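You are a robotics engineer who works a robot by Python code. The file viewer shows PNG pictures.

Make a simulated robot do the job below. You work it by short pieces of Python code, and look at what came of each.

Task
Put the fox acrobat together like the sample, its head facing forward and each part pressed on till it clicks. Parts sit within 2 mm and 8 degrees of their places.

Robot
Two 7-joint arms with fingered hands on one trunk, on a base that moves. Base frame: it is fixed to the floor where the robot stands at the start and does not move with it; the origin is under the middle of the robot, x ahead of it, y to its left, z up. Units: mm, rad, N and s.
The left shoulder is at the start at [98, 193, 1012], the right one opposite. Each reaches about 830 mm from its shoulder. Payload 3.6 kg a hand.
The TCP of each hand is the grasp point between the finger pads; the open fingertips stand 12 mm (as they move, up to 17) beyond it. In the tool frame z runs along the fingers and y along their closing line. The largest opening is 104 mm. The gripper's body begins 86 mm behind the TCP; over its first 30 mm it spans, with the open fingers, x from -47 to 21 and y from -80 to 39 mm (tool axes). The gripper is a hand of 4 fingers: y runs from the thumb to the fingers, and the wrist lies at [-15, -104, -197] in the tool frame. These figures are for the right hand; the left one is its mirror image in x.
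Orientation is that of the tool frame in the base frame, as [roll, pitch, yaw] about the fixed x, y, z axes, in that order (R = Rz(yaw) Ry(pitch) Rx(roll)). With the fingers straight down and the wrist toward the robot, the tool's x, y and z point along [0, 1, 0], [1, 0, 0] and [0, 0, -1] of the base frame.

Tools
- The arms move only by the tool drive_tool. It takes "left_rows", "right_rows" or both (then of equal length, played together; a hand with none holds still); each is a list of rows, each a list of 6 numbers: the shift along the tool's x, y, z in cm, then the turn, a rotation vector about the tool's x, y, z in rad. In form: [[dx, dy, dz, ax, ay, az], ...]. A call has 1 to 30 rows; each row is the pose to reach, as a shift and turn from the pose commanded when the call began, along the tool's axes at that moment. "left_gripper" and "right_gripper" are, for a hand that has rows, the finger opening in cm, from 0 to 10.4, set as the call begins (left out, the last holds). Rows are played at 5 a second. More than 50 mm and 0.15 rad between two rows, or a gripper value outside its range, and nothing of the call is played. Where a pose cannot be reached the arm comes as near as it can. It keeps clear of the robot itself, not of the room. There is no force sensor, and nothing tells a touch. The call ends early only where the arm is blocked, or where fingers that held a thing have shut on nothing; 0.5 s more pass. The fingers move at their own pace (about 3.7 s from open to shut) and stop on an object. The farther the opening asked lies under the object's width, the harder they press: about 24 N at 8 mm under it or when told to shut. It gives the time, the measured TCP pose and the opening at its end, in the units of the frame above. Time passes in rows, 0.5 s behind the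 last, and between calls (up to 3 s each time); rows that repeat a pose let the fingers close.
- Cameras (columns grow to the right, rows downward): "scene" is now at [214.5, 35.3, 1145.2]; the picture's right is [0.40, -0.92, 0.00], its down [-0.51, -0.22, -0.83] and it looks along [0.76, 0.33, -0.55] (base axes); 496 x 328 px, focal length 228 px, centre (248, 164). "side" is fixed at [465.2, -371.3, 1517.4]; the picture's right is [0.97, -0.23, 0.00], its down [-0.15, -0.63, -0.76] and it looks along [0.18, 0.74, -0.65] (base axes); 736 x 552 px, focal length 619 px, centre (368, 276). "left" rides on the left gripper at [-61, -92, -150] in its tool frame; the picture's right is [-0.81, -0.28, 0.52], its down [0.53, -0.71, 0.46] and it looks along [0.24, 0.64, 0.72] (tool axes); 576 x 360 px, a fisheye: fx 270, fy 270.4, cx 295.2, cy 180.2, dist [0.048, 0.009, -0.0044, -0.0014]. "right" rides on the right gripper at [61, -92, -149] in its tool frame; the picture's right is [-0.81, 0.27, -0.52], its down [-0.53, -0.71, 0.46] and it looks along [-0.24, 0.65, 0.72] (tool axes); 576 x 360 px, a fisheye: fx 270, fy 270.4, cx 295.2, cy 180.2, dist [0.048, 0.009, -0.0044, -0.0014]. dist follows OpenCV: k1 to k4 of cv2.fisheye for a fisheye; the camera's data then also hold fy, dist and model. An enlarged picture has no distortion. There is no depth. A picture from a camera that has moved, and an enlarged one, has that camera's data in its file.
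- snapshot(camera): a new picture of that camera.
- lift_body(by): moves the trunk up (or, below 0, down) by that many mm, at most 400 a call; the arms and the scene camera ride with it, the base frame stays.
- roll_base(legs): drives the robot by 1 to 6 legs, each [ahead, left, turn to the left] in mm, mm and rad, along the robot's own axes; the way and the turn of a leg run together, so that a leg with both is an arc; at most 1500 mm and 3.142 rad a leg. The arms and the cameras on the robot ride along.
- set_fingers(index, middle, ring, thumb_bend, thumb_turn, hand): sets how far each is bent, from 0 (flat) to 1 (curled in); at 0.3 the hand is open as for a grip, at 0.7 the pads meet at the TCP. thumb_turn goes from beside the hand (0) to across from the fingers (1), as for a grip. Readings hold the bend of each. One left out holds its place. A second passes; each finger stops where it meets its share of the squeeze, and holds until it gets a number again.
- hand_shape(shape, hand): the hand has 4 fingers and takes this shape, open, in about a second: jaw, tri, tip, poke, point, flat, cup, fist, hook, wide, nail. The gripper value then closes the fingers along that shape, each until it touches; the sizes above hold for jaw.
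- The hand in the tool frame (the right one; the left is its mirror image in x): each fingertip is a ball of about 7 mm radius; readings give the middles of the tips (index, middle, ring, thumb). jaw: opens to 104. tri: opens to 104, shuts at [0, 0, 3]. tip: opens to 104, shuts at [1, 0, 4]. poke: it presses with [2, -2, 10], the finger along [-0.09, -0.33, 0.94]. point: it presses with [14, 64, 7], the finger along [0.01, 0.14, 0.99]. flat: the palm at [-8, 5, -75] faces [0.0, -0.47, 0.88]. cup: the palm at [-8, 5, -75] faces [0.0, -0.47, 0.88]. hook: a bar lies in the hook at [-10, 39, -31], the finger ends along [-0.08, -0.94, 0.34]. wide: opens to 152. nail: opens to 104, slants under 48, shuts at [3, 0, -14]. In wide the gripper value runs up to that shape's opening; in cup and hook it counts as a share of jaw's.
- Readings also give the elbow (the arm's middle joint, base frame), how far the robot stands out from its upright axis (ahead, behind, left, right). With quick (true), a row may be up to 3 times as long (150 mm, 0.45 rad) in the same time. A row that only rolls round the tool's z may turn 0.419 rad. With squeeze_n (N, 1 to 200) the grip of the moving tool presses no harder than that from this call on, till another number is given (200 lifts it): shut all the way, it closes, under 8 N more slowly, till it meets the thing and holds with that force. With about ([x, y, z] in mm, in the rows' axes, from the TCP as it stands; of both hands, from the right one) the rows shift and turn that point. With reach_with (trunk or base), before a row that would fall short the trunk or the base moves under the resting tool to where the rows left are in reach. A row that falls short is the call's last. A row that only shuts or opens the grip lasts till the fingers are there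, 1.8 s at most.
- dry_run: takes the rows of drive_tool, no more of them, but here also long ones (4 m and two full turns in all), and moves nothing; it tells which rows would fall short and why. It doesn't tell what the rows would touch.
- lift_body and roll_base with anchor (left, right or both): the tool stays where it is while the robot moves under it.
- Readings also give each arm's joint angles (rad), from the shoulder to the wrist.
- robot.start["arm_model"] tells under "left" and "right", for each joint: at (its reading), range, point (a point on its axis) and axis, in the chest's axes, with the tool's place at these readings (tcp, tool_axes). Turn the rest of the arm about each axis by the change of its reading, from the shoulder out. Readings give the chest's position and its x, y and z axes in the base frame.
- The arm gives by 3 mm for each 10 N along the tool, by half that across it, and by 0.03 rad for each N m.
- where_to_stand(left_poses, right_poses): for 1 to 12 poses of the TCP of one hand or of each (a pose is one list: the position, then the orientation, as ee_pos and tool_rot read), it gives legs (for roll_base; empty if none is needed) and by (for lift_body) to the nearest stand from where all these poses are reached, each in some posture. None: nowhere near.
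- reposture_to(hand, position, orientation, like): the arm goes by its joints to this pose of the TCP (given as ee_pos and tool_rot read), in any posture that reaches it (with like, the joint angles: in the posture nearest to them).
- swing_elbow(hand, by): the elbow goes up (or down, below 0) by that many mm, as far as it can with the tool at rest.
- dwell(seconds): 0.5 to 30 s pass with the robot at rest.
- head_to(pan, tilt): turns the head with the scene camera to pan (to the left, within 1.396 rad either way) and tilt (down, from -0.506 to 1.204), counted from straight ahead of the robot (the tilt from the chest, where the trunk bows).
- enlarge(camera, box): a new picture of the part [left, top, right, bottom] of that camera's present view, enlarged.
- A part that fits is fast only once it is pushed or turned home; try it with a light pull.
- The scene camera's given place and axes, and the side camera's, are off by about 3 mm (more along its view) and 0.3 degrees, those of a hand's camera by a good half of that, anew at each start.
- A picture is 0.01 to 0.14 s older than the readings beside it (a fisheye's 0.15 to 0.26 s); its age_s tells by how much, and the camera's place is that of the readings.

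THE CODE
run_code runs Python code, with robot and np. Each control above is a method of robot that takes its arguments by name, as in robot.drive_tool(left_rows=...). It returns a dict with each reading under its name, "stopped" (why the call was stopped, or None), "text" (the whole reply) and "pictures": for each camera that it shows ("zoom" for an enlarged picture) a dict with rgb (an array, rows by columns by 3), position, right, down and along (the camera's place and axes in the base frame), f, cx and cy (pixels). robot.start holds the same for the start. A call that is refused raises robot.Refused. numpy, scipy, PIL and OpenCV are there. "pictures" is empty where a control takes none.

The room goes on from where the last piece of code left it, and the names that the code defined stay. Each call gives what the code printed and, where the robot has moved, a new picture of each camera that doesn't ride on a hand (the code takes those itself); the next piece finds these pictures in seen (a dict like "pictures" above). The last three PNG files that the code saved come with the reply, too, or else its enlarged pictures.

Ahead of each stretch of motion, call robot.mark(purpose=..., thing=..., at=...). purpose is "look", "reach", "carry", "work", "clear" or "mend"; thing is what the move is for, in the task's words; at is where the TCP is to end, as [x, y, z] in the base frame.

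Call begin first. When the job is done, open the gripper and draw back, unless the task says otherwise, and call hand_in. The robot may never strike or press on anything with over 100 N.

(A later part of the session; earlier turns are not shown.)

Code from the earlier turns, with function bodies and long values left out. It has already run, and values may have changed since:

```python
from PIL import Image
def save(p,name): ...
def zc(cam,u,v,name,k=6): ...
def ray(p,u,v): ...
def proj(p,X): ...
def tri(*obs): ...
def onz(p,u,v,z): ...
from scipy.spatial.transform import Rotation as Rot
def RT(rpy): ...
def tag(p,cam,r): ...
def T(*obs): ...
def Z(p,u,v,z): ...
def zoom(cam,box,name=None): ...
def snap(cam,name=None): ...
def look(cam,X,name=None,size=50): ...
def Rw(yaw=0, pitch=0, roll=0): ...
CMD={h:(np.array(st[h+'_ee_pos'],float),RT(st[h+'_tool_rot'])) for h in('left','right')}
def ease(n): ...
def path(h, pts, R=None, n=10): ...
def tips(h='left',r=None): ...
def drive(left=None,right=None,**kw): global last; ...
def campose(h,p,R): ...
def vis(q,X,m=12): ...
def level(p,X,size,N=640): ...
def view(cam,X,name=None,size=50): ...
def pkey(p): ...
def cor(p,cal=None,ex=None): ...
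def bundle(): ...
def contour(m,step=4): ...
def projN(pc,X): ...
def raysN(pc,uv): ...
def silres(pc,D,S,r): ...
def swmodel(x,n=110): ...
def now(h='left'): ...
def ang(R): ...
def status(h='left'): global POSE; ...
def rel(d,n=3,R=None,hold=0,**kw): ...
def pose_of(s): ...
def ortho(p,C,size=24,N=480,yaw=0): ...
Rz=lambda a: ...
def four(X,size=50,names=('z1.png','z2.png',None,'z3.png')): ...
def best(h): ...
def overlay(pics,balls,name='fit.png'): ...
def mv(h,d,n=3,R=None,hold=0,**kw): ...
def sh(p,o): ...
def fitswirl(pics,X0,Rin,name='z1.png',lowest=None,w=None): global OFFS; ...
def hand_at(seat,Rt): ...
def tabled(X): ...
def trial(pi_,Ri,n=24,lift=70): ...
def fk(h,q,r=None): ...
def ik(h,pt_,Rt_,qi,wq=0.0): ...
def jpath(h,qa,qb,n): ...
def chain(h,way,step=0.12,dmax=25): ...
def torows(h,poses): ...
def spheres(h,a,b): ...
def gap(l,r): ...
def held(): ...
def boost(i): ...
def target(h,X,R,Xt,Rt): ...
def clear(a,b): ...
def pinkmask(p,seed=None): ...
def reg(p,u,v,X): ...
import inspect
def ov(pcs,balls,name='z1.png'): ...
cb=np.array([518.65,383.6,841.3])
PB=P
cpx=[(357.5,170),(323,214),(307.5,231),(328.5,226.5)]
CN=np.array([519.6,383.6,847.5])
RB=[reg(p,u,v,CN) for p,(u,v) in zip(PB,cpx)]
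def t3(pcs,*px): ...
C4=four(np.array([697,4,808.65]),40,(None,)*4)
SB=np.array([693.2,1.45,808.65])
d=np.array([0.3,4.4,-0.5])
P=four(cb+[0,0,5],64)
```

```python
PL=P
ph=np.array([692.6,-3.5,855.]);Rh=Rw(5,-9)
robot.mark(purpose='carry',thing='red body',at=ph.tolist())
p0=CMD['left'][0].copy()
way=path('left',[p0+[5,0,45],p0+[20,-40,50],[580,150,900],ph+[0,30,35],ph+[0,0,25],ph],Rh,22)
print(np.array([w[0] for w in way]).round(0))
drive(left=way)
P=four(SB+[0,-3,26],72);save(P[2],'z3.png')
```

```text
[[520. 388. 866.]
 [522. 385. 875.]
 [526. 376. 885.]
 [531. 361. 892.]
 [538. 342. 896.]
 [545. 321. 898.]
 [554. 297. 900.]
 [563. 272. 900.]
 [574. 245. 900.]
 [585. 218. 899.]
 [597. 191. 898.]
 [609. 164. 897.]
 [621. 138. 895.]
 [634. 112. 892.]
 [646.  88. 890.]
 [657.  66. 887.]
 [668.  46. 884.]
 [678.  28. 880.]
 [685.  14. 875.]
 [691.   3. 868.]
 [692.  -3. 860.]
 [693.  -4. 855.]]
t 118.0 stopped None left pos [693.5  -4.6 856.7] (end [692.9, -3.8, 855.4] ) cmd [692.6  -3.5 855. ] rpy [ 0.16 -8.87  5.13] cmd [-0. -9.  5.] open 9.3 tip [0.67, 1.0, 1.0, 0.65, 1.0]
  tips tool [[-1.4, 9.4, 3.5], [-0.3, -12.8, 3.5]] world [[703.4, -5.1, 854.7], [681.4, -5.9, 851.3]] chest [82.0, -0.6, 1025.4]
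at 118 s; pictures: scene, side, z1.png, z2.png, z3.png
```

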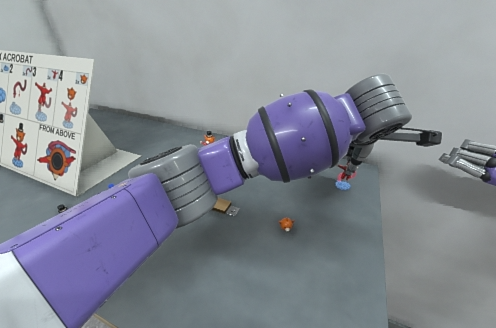

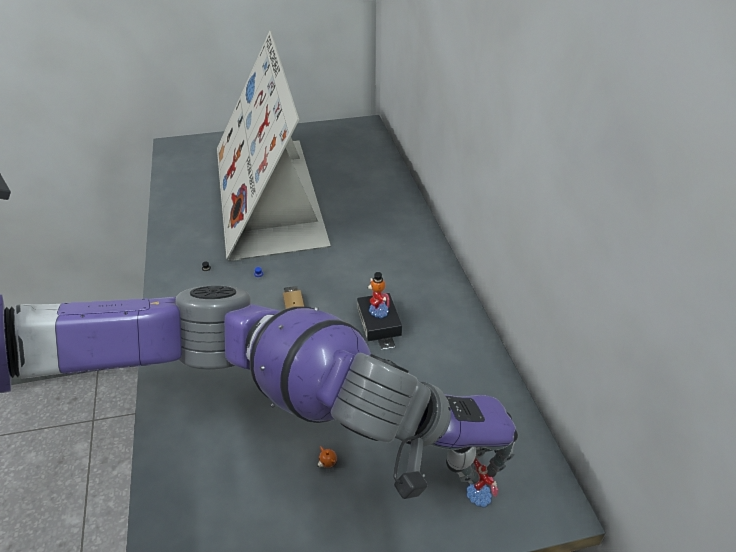

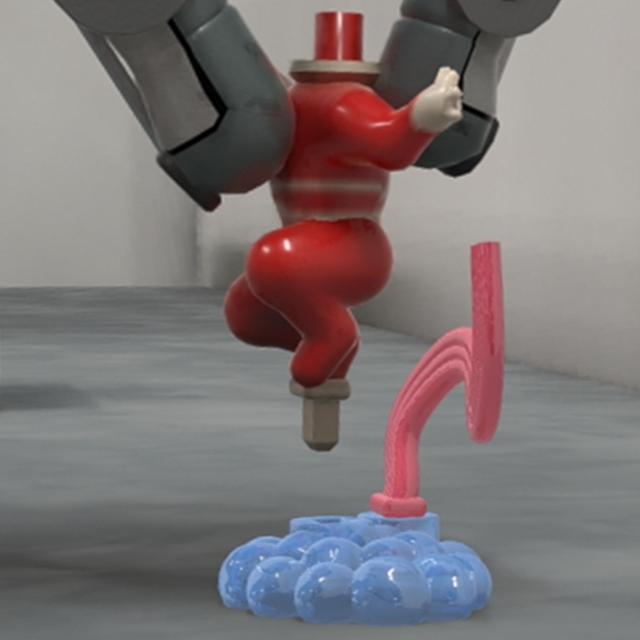

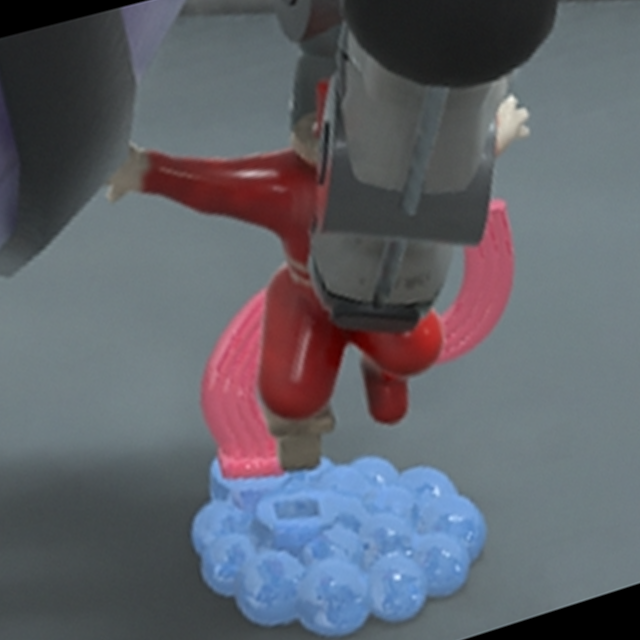

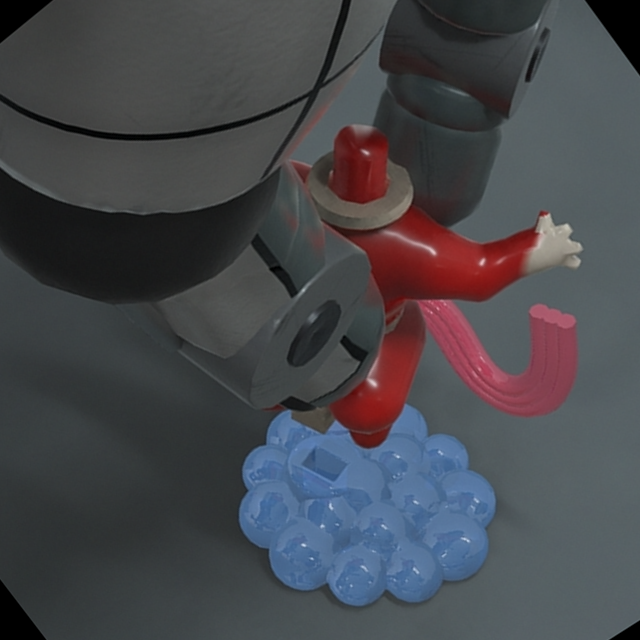

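```python
PH=P
F=four(SB+[0,0,7],24,('z1.png','z2.png',None,None))
Image.fromarray(np.hstack([F[2]['rgb'],PH[3]['rgb']])).save('z3.png')
for f in F:
    pc=cor(f);d=SB-pc['position'];print(np.degrees(np.arctan2(d[1],d[0])).round(1),np.degrees(np.arcsin(d[2]/np.linalg.norm(d))).round(1),proj(pc,SB))
```

```text
79.3 -6.9 [319.66453484 505.08428372]
-4.1 -35.1 [319.67039959 471.7936855 ]
36.8 -53.8 [319.78787139 430.7771842 ]
58.3 -58.3 [319.45536867 418.77215675]
at 118 s; pictures: z1.png, z2.png, z3.png
```

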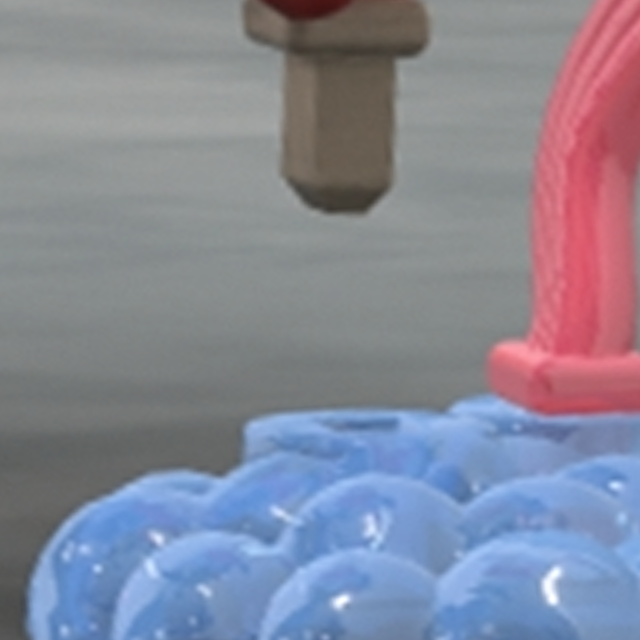

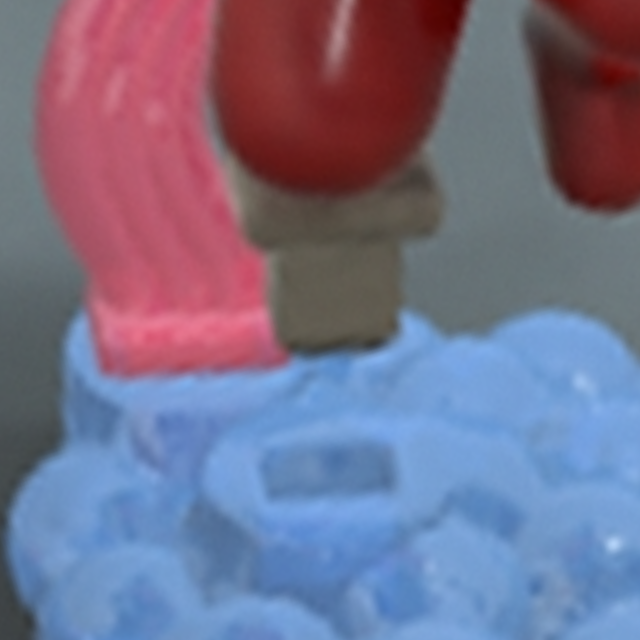

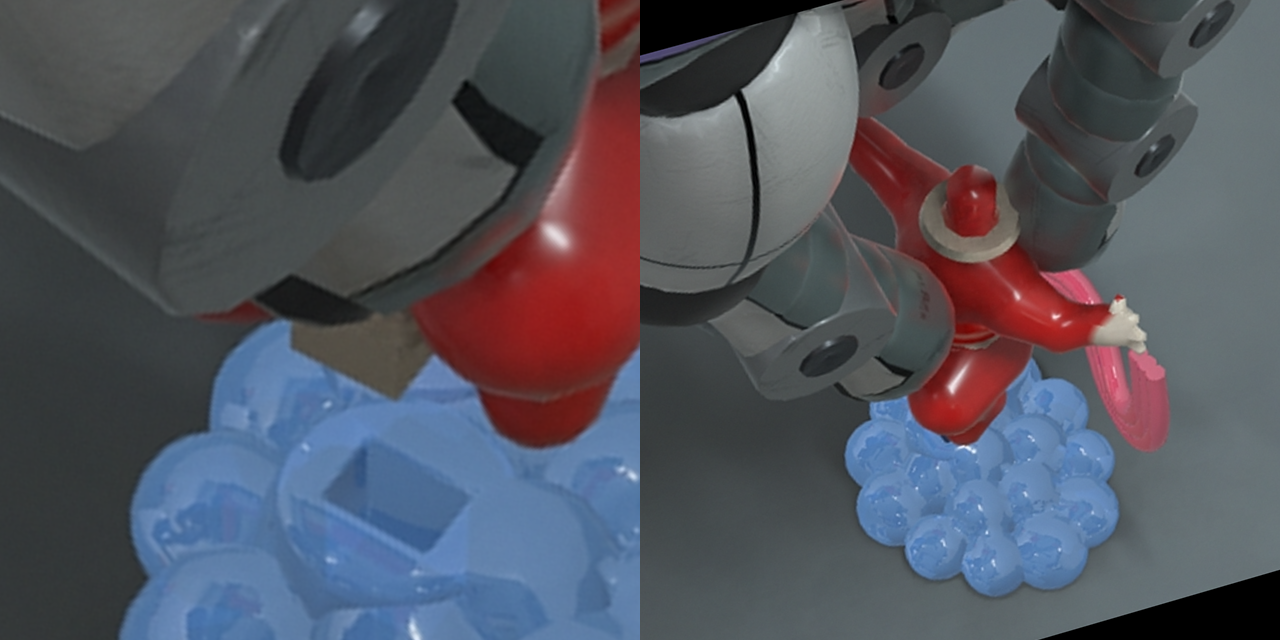

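```python
RF=[reg(F[0],345.5,422,SB),reg(F[1],330,468,SB),reg(F[2],397.5,495,SB)]
for nm,px in (('FR',[(318,187),(400,331),(398,401)]),('FL',[(283,174),(275,341),(291,346)])):
    for sel in ((0,1,2),(0,1),(0,2),(1,2)):
        r=tri(*[(RF[i],*px[i]) for i in sel]);print(nm,sel,(r[0]-SB).round(2),r[1])
for uv in [(366,437),(473,497),(429,553),(322,494)]: print((onz(RF[2],*uv,808.65)-SB).round(2))
print([f.get('age_s') for f in F])
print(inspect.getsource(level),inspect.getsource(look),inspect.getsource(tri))
```

```text
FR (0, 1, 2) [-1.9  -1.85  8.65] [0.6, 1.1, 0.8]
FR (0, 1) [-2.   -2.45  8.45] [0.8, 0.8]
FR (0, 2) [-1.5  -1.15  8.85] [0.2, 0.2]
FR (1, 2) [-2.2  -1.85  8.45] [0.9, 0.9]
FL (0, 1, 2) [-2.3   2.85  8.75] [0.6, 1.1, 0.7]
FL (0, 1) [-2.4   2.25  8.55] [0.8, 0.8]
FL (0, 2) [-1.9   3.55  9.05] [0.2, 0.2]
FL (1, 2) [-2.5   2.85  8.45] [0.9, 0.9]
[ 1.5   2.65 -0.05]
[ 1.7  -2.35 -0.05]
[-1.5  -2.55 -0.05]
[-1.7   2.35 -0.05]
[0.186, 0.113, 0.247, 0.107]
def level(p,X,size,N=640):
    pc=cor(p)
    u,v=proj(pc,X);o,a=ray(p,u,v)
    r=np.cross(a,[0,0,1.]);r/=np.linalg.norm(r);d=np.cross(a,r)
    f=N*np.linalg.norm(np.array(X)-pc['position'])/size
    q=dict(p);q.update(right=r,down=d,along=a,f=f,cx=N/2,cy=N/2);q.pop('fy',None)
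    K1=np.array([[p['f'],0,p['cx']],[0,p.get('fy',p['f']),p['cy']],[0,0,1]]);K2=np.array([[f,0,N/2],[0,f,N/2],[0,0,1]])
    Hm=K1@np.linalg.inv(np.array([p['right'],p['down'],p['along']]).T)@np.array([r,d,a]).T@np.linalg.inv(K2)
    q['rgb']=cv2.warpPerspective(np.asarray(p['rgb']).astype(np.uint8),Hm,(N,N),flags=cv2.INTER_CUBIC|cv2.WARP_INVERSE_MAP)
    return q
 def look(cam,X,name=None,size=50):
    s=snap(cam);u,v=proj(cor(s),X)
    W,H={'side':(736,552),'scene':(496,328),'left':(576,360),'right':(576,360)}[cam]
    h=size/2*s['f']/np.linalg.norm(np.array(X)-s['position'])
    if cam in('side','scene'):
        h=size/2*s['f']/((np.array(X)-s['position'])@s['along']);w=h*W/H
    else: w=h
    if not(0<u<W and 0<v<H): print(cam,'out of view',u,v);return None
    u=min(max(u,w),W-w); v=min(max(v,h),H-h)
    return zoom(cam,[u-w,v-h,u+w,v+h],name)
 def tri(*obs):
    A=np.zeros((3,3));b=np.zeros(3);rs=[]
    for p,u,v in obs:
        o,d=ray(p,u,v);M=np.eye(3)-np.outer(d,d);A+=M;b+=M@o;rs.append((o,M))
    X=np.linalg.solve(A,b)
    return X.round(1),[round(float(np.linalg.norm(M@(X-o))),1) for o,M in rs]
at 118 s; pictures: none, as the robot has not moved
```

```python
RH=[reg(PH[0],323,520,SB),reg(PH[1],297,509,SB),None,cor(PH[3])]
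a=tri((RH[0],335.5,68),(RH[3],329,216))[0];b=tri((RH[0],447,67),(RH[3],478,297))[0]
print(a-SB,b-a,np.degrees(np.arctan2(*(b-a)[[1,0]])-np.arctan2(-17.6,6.6)))
Xp=SB+[-0.45,-0.1,7.7];Rp=Rot.from_euler('xyz',[0.8,1.7,3.8],degrees=True).as_matrix()
pt,Rt_=target('left',Xp,Rp,SB+[0,0,1.4],Rz(1.5))
print(pt,ang(Rt_))
robot.mark(purpose='carry',thing='red body',at=(pt-[0,0,7.4]).tolist())
mv('left',pt-CMD['left'][0],3,R=Rt_,hold=1)
F=four(SB+[0,0,7],24,('z1.png','z2.png','z3.png',None))
```

```text
[-0.1  -5.65 51.05] [  8.5 -17.3  -0.6] 5.610201867757693
[691.69535442  -2.88059068 848.73267734] [ -0.85 -10.68   2.86]
t 118.9 stopped None left pos [691.9  -3.3 849.1] (end [690.6, -2.6, 849.0] ) cmd [691.7  -2.9 848.7] rpy [ -0.77 -10.53   2.67] cmd [ -0.85 -10.68   2.86] open 9.3 tip [0.67, 1.0, 1.0, 0.65, 1.0]
  tips tool [[-1.4, 9.4, 3.5], [-0.3, -12.8, 3.5]] world [[701.9, -4.3, 847.4], [680.0, -4.2, 843.3]] chest [82.0, -0.5, 1025.4]
at 119 s; pictures: scene, side, z1.png, z2.png, z3.png
```

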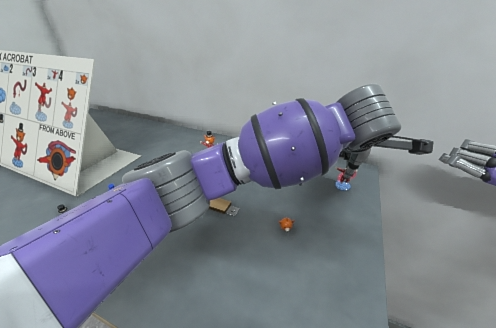

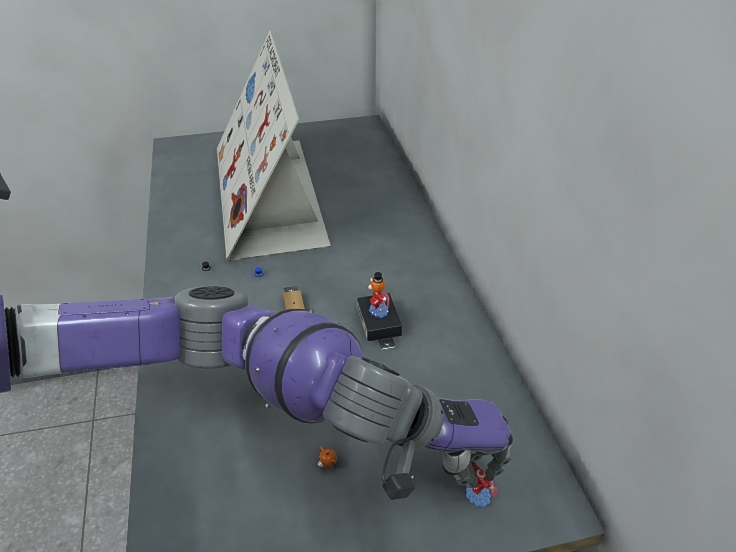

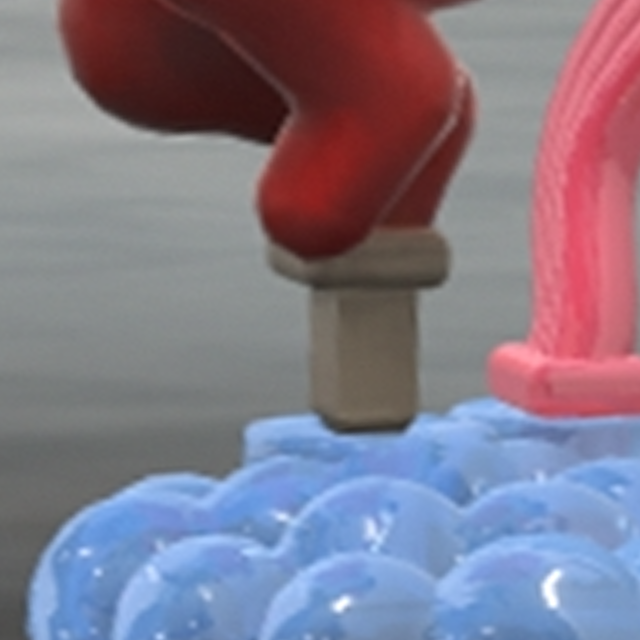

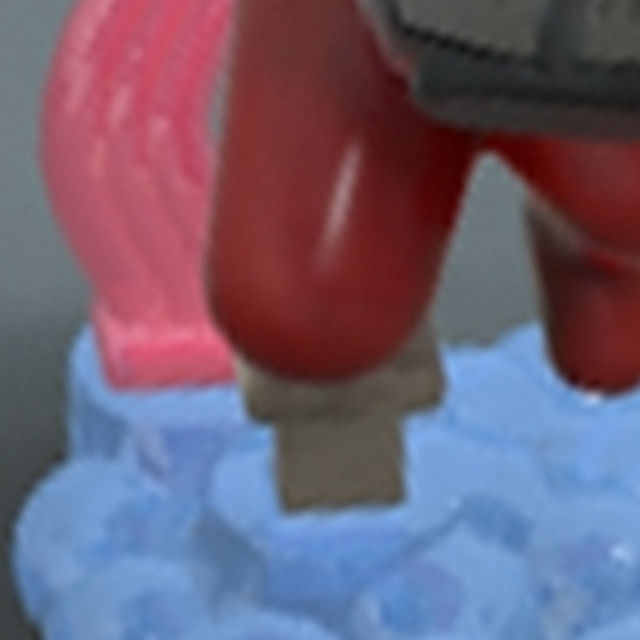

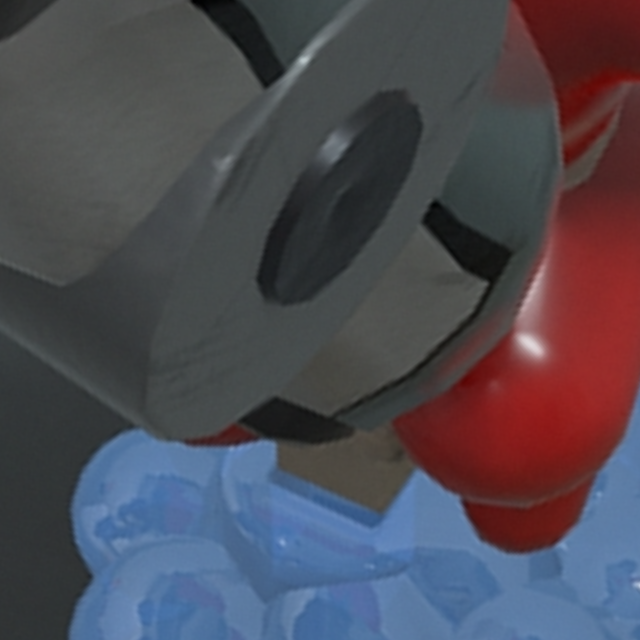

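```python
p0=CMD['left'][0].copy();Rc=CMD['left'][1]
drive(left=[(p0+[-.6,.2,-.2],Rc),(p0+[-.65,.2,-1.4],Rc),(p0+[-.65,.2,-2.8],Rc),(p0+[-.65,.2,-4],Rc)])
F=four(SB+[0,0,7],24,('z1.png','z2.png',None,None))
q=view('right',SB+[0,-3,24],'z3.png',72)
```

```text
t 119.9 stopped None left pos [690.5  -2.4 845.8] (end [690.3, -2.5, 844.3] ) cmd [691.   -2.7 844.7] rpy [ -0.77 -10.63   2.82] cmd [ -0.85 -10.68   2.86] open 9.3 tip [0.67, 1.0, 1.0, 0.65, 1.0]
  tips tool [[-1.4, 9.4, 3.5], [-0.3, -12.8, 3.5]] world [[700.4, -3.3, 844.1], [678.6, -3.3, 840.0]] chest [81.9, -0.6, 1025.4]
at 120 s; pictures: scene, side, z1.png, z2.png, z3.png
```

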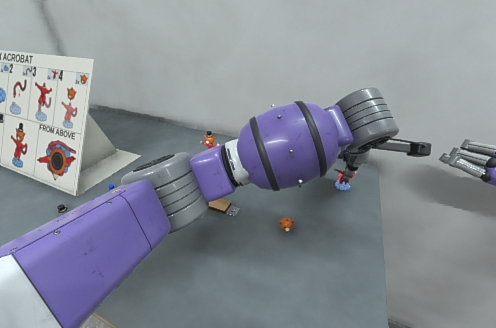

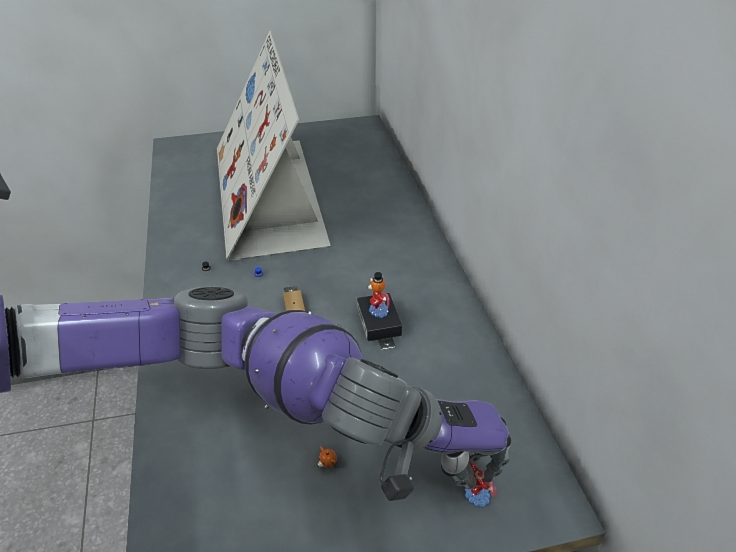

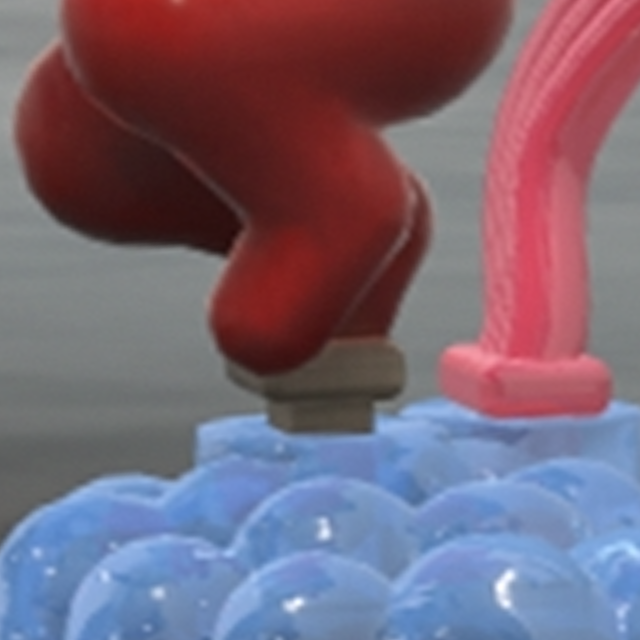

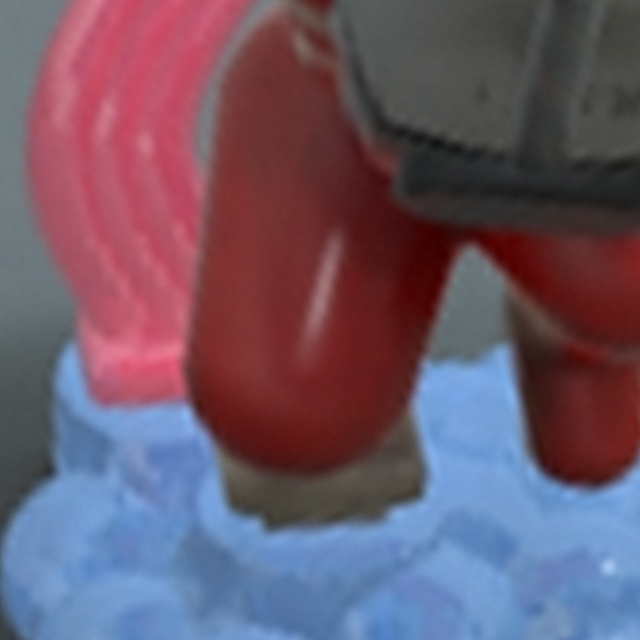

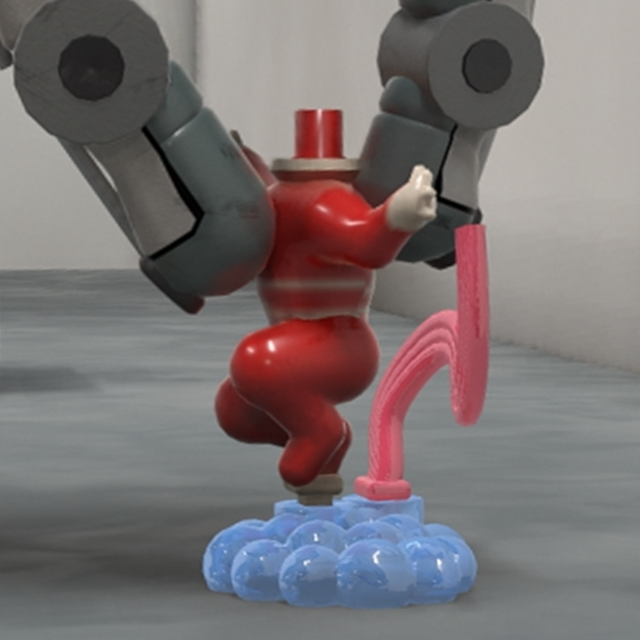

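```python
robot.mark(purpose='work',thing='red body',at=(CMD['left'][0]+[0,0,-4.6]).tolist())
mv('left',[0,0,-4.6],4,hold=1,squeeze_n=8)
F=four(SB+[-2,0,7],24,('z1.png',None,None,None))
view('scene',SB+[0,-3,24],'z2.png',72)
q=view('right',SB+[0,-3,24],'z3.png',72)
```

```text
t 121.0 stopped None left pos [691.3  -2.1 845.1] (end [691.0, -3.1, 843.8] ) cmd [691.   -2.7 840.1] rpy [ -0.89 -10.74   2.85] cmd [ -0.85 -10.68   2.86] open 8.5 tip [0.67, 1.0, 1.0, 0.66, 1.0]
  tips tool [[-1.4, 9.4, 3.5], [-0.3, -12.8, 3.5]] world [[701.3, -3.1, 843.4], [679.5, -3.1, 839.3]] chest [81.5, -0.6, 1025.5]
at 121 s; pictures: scene, side, z1.png, z2.png, z3.png
```

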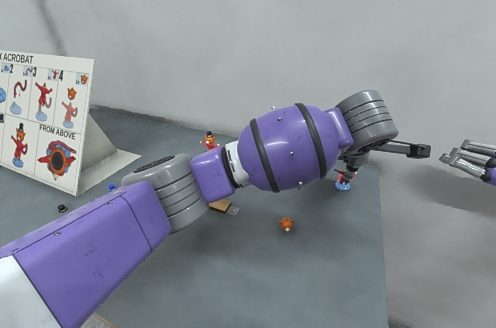

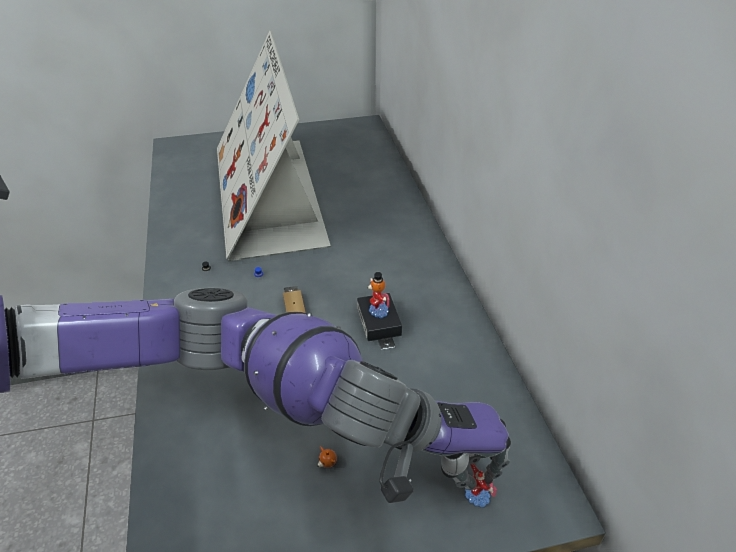

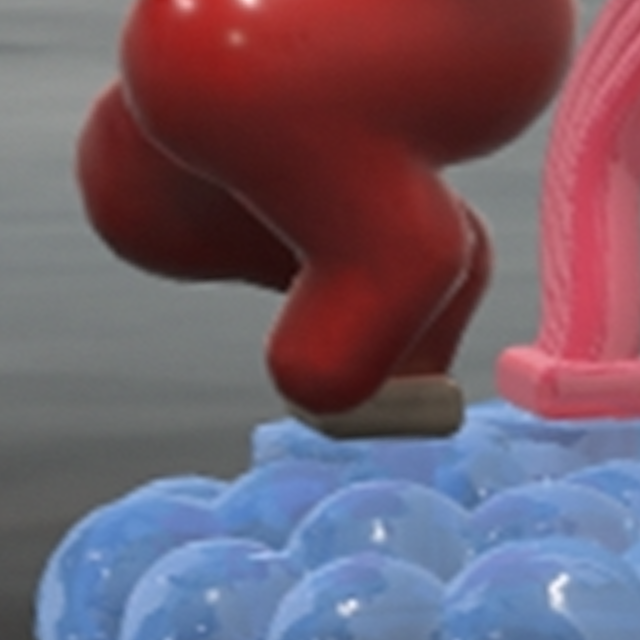

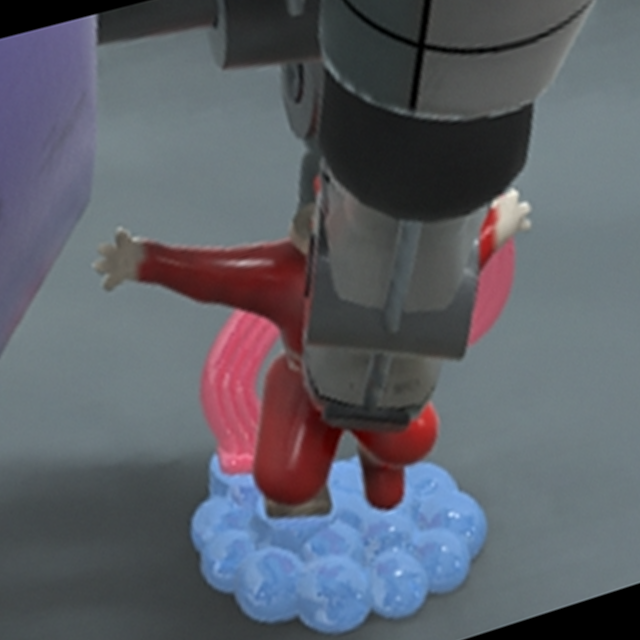

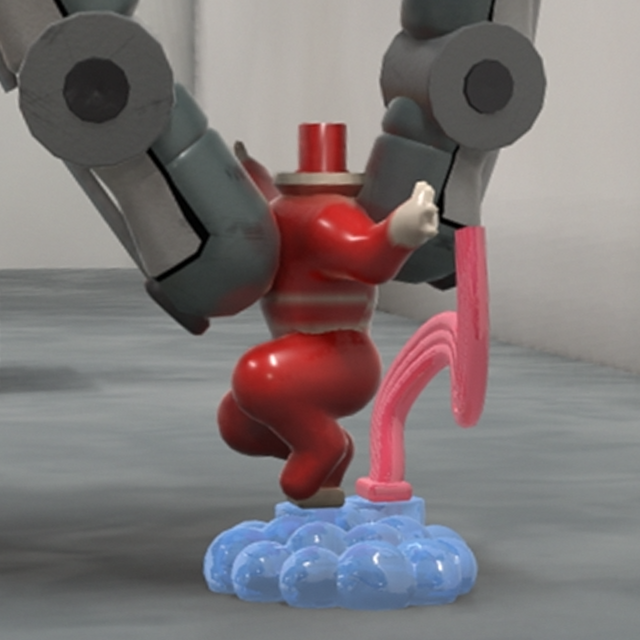

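```python
robot.mark(purpose='work',thing='red body',at=(CMD['left'][0]+[0,0,6]).tolist())
mv('left',[0,0,6],4,hold=1,squeeze_n=6)
F=four(SB+[-2,0,7],24,('z1.png',None,None,None))
view('scene',SB+[0,-3,24],'z2.png',72)
q=view('right',SB+[0,-3,24],'z3.png',72)
```

```text
t 122.1 stopped None left pos [689.6  -4.  845.6] (end [690.9, -3.3, 845.4] ) cmd [691.   -2.7 846.1] rpy [ -0.89 -10.61   2.93] cmd [ -0.85 -10.68   2.86] open 8.2 tip [0.67, 1.0, 1.0, 0.66, 1.0]
  tips tool [[-1.4, 9.4, 3.5], [-0.3, -12.8, 3.5]] world [[699.6, -4.9, 843.9], [677.7, -4.9, 839.8]] chest [82.0, -0.6, 1025.4]
at 122 s; pictures: scene, side, z1.png, z2.png, z3.png
```

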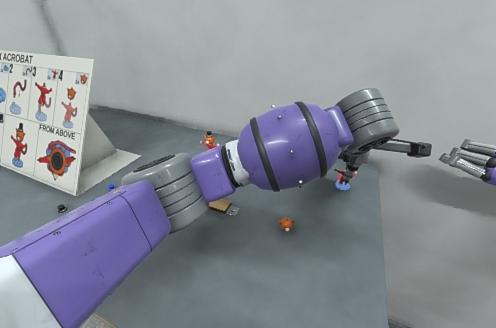

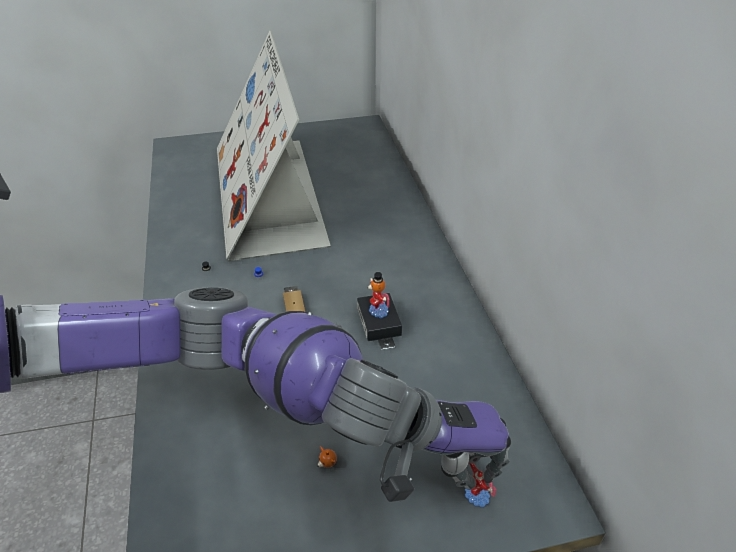

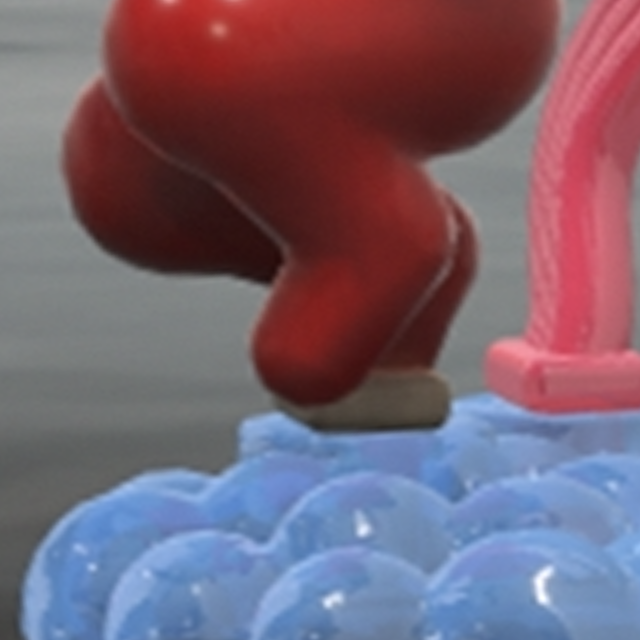

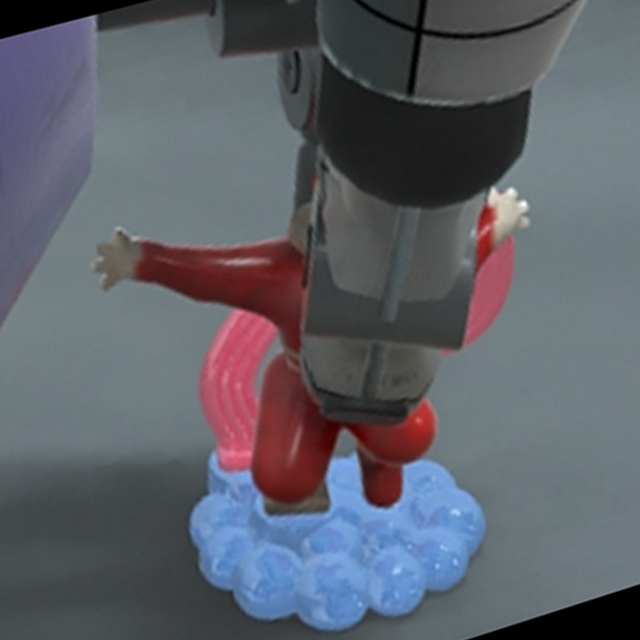

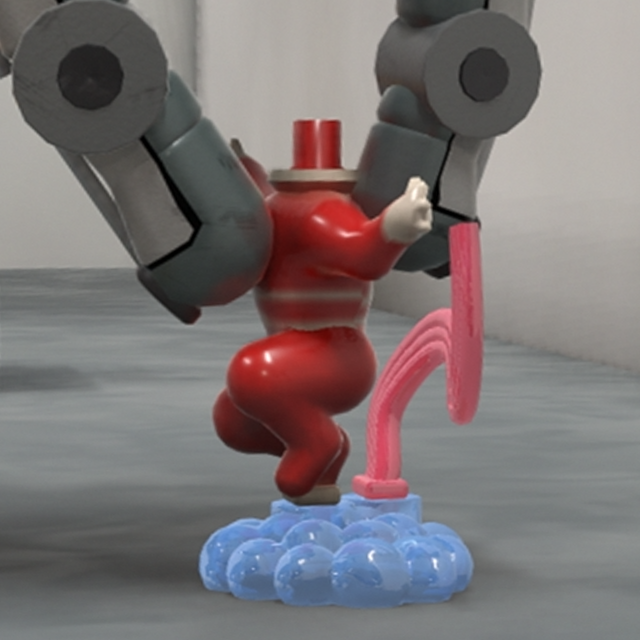

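```python
robot.mark(purpose='work',thing='red body',at=(CMD['left'][0]+[0,0,3]).tolist())
mv('left',[0,0,3],2,hold=1)
F=four(SB+[-2,0,9],24,('z1.png',None,None,None))
q=view('right',SB+[0,-3,24],'z2.png',72)
HC=np.array([519.6,87.6,810.5])
H=[view(c_,HC,None,44) for c_ in('right','scene','side')]
Image.fromarray(np.hstack([h_['rgb'] for h_ in H])).save('z3.png')
```

```text
t 122.8 stopped None left pos [689.7  -4.3 850.1] (end [690.3, -2.8, 850.1] ) cmd [691.   -2.7 849.1] rpy [ -0.93 -10.53   2.8 ] cmd [ -0.85 -10.68   2.86] open 8.2 tip [0.67, 1.0, 1.0, 0.66, 1.0]
  tips tool [[-1.4, 9.4, 3.5], [-0.3, -12.8, 3.5]] world [[699.7, -5.3, 848.4], [677.8, -5.3, 844.4]] chest [81.9, -0.6, 1025.4]
at 123 s; pictures: scene, side, z1.png, z2.png, z3.png
```

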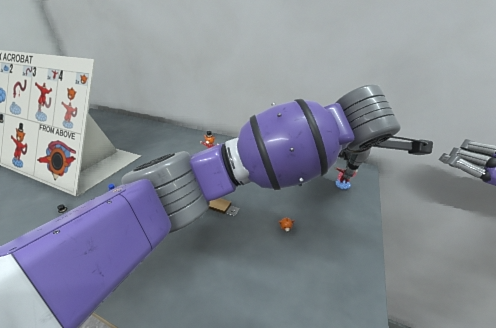

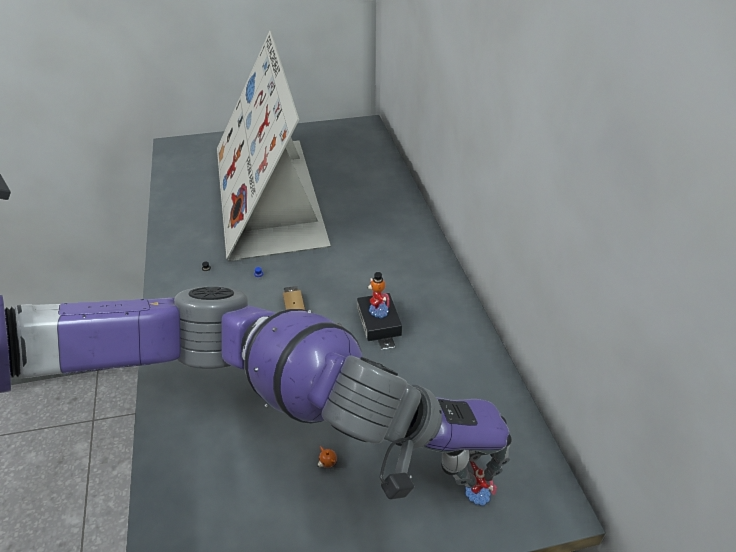

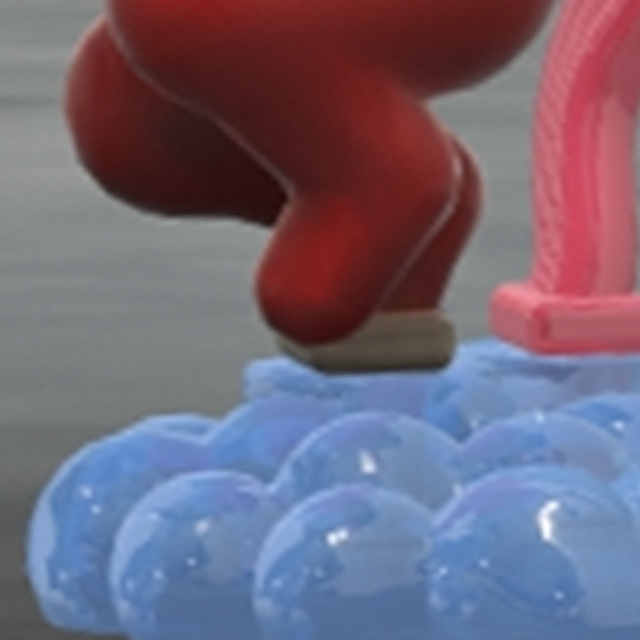

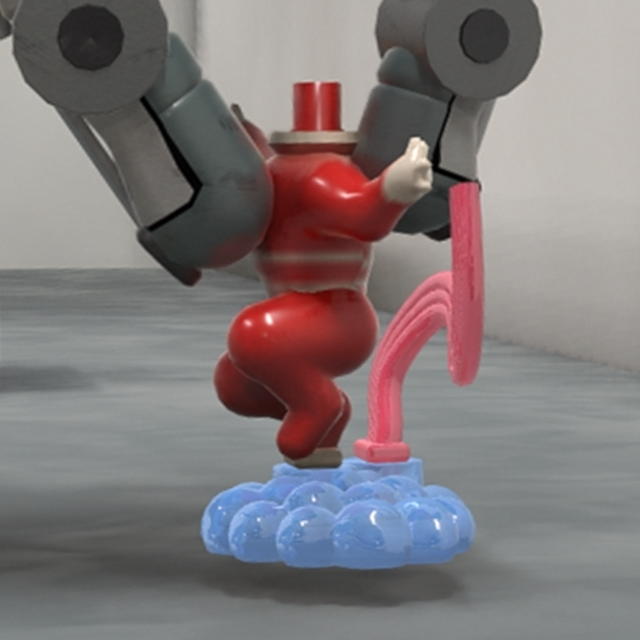

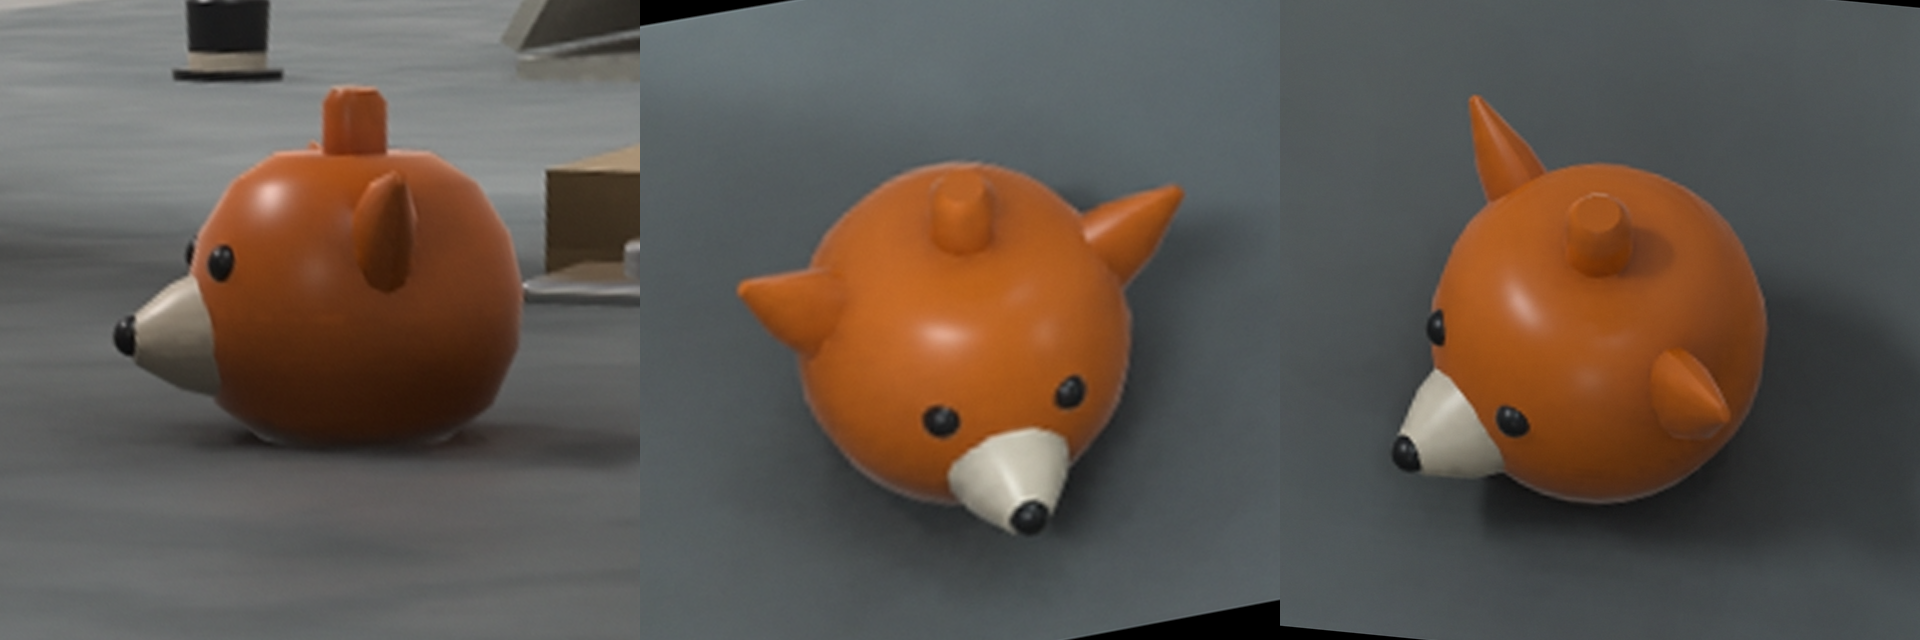

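```python
Rhd=Rw(-23.5,0);HC=np.array([519.6,87.6,809.3]);phd=HC+[0,0,1.2]-Rhd@[-2.7,-0.8,3.3]
p0=CMD['left'][0]+[0,0,-4.3]
print(phd,robot.dry_run(left_rows=torows('left',[(p0+[0,0,40],CMD['left'][1]),(phd+[0,0,40],Rhd),(phd,Rhd),(np.array([692,-2,880.]),Rw(-48.5)),(np.array([692,-2,858.]),Rw(-48.5))]))['text'])
robot.mark(purpose='carry',thing='figure with the red body',at=p0.tolist())
mv('left',[0,0,-4.3],3,hold=1)
q=view('right',SB+[0,-3,24],'z2.png',72)
```

```text
[521.41027055  89.75706295 813.8       ] every row is in reach
left fingertips at the last pose, as now bent (base frame): [[698.0, -10.0, 854.0], [696.0, 5.0, 916.0], [708.0, 17.0, 924.0], [683.0, 8.0, 855.0]]
t 123.7 stopped None left pos [690.6  -2.2 846.3] (end [690.3, -3.0, 845.0] ) cmd [691.   -2.7 844.8] rpy [ -0.82 -10.61   2.83] cmd [ -0.85 -10.68   2.86] open 8.2 tip [0.67, 1.0, 1.0, 0.66, 1.0]
  tips tool [[-1.4, 9.4, 3.5], [-0.3, -12.8, 3.5]] world [[700.6, -3.2, 844.6], [678.7, -3.1, 840.5]] chest [81.9, -0.6, 1025.4]
at 124 s; pictures: scene, side, z2.png
```

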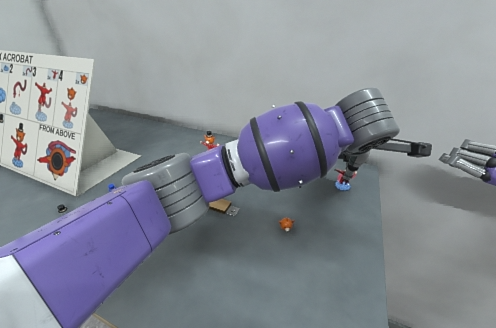

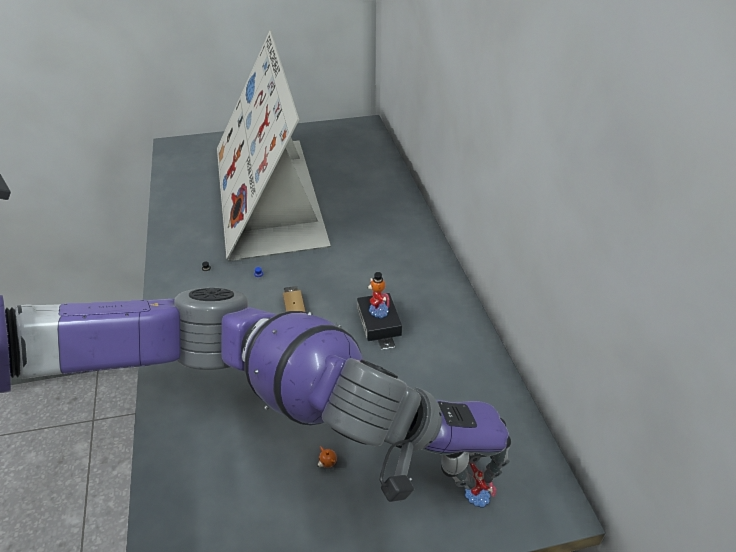

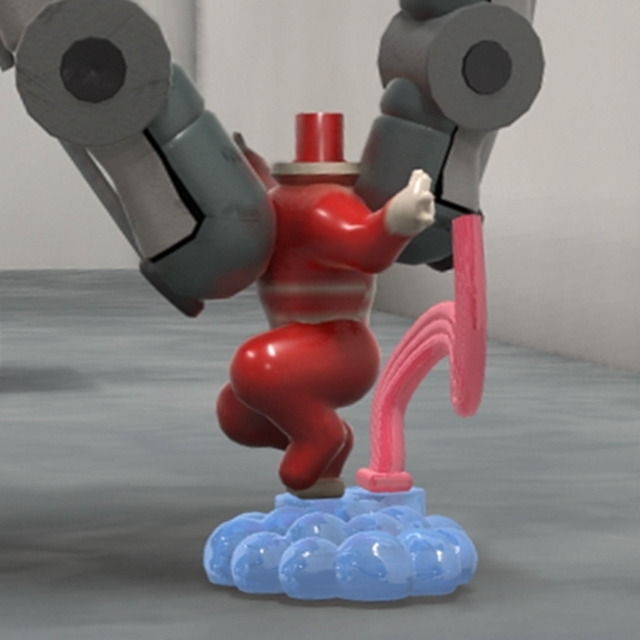

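```python
mv('left',[0,0,-1.4],1)
p0=CMD['left'][0].copy()
robot.mark(purpose='clear',thing='red body',at=(p0+[0,0,6]).tolist())
Rc=CMD['left'][1]
drive(left=[(p0,Rc),(p0,Rc),(p0+[0,0,1],Rc),(p0+[0,0,6],Rc)],left_gripper=4.0)
robot.mark(purpose='reach',thing='head',at=phd.tolist())
way=path('left',[p0+[0,0,60],p0+[0,0,60],phd+[20,-10,90],phd+[0,0,55],phd+[0,0,40],phd],Rhd,16)
print(np.array([np.r_[w[0],ang(w[1])] for w in way]).round(0))
drive(left=way+way[-1:])
P=four(HC,72);save(P[2],'z3.png')
```

```text
t 124.3 stopped None left pos [690.8  -1.7 844.5] (end [692.9, -2.6, 845.6] ) cmd [691.   -2.7 843.4] rpy [ -0.81 -10.62   2.82] cmd [ -0.85 -10.68   2.86] open 8.2 tip [0.67, 1.0, 1.0, 0.66, 1.0]
  tips tool [[-1.4, 9.4, 3.5], [-0.3, -12.8, 3.5]] world [[700.7, -2.6, 842.8], [678.9, -2.6, 838.7]] chest [81.7, -0.6, 1025.5]
t 126.5 stopped None left pos [691.2  -4.5 848.1] (end [692.4, -3.7, 848.5] ) cmd [691.   -2.7 849.4] rpy [ -0.84 -10.52   2.73] cmd [ -0.85 -10.68   2.86] open 41.7 tip [0.54, 0.93, 0.95, 0.54, 1.0]
  tips tool [[-0.4, 27.1, 4.0], [-0.3, -28.3, 3.4]] world [[718.5, -3.6, 849.1], [664.0, -6.1, 839.6]] chest [81.9, -0.7, 1025.4]
[[691.  -3. 855.  -1. -10.   2.]
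 [691.  -2. 864.  -1. -10.   1.]
 [687.  -1. 877.  -1. -10.   0.]
 [676.   5. 888.  -0.  -9.  -2.]
 [660.  15. 894.  -0.  -8.  -4.]
 [641.  25. 895.  -0.  -7.  -6.]
 [620.  36. 894.   0.  -6.  -8.]
 [600.  47. 891.   0.  -5. -10.]
 [579.  59. 887.   0.  -4. -13.]
 [560.  69. 880.   0.  -4. -15.]
 [542.  79. 871.   0.  -3. -17.]
 [529.  86. 858.   0.  -2. -19.]
 [523.  89. 842.   0.  -1. -21.]
 [522.  90. 829.   0.  -1. -22.]
 [521.  90. 819.   0.  -0. -23.]
 [521.  90. 814.   0.   0. -24.]]
t 130.1 stopped None left pos [521.6  89.5 812.9] (end [521.8, 88.3, 814.8] ) cmd [521.4  89.8 813.8] rpy [  0.03   0.1  -23.23] cmd [  0.    0.  -23.5] open 41.7 tip [0.54, 0.93, 0.95, 0.54, 1.0]
  tips tool [[-0.4, 27.1, 4.0], [-0.3, -28.3, 3.4]] world [[546.4, 78.5, 808.8], [495.5, 100.4, 809.5]] chest [82.0, -0.6, 1025.0]
at 130 s; pictures: scene, side, z1.png, z2.png, z3.png
```

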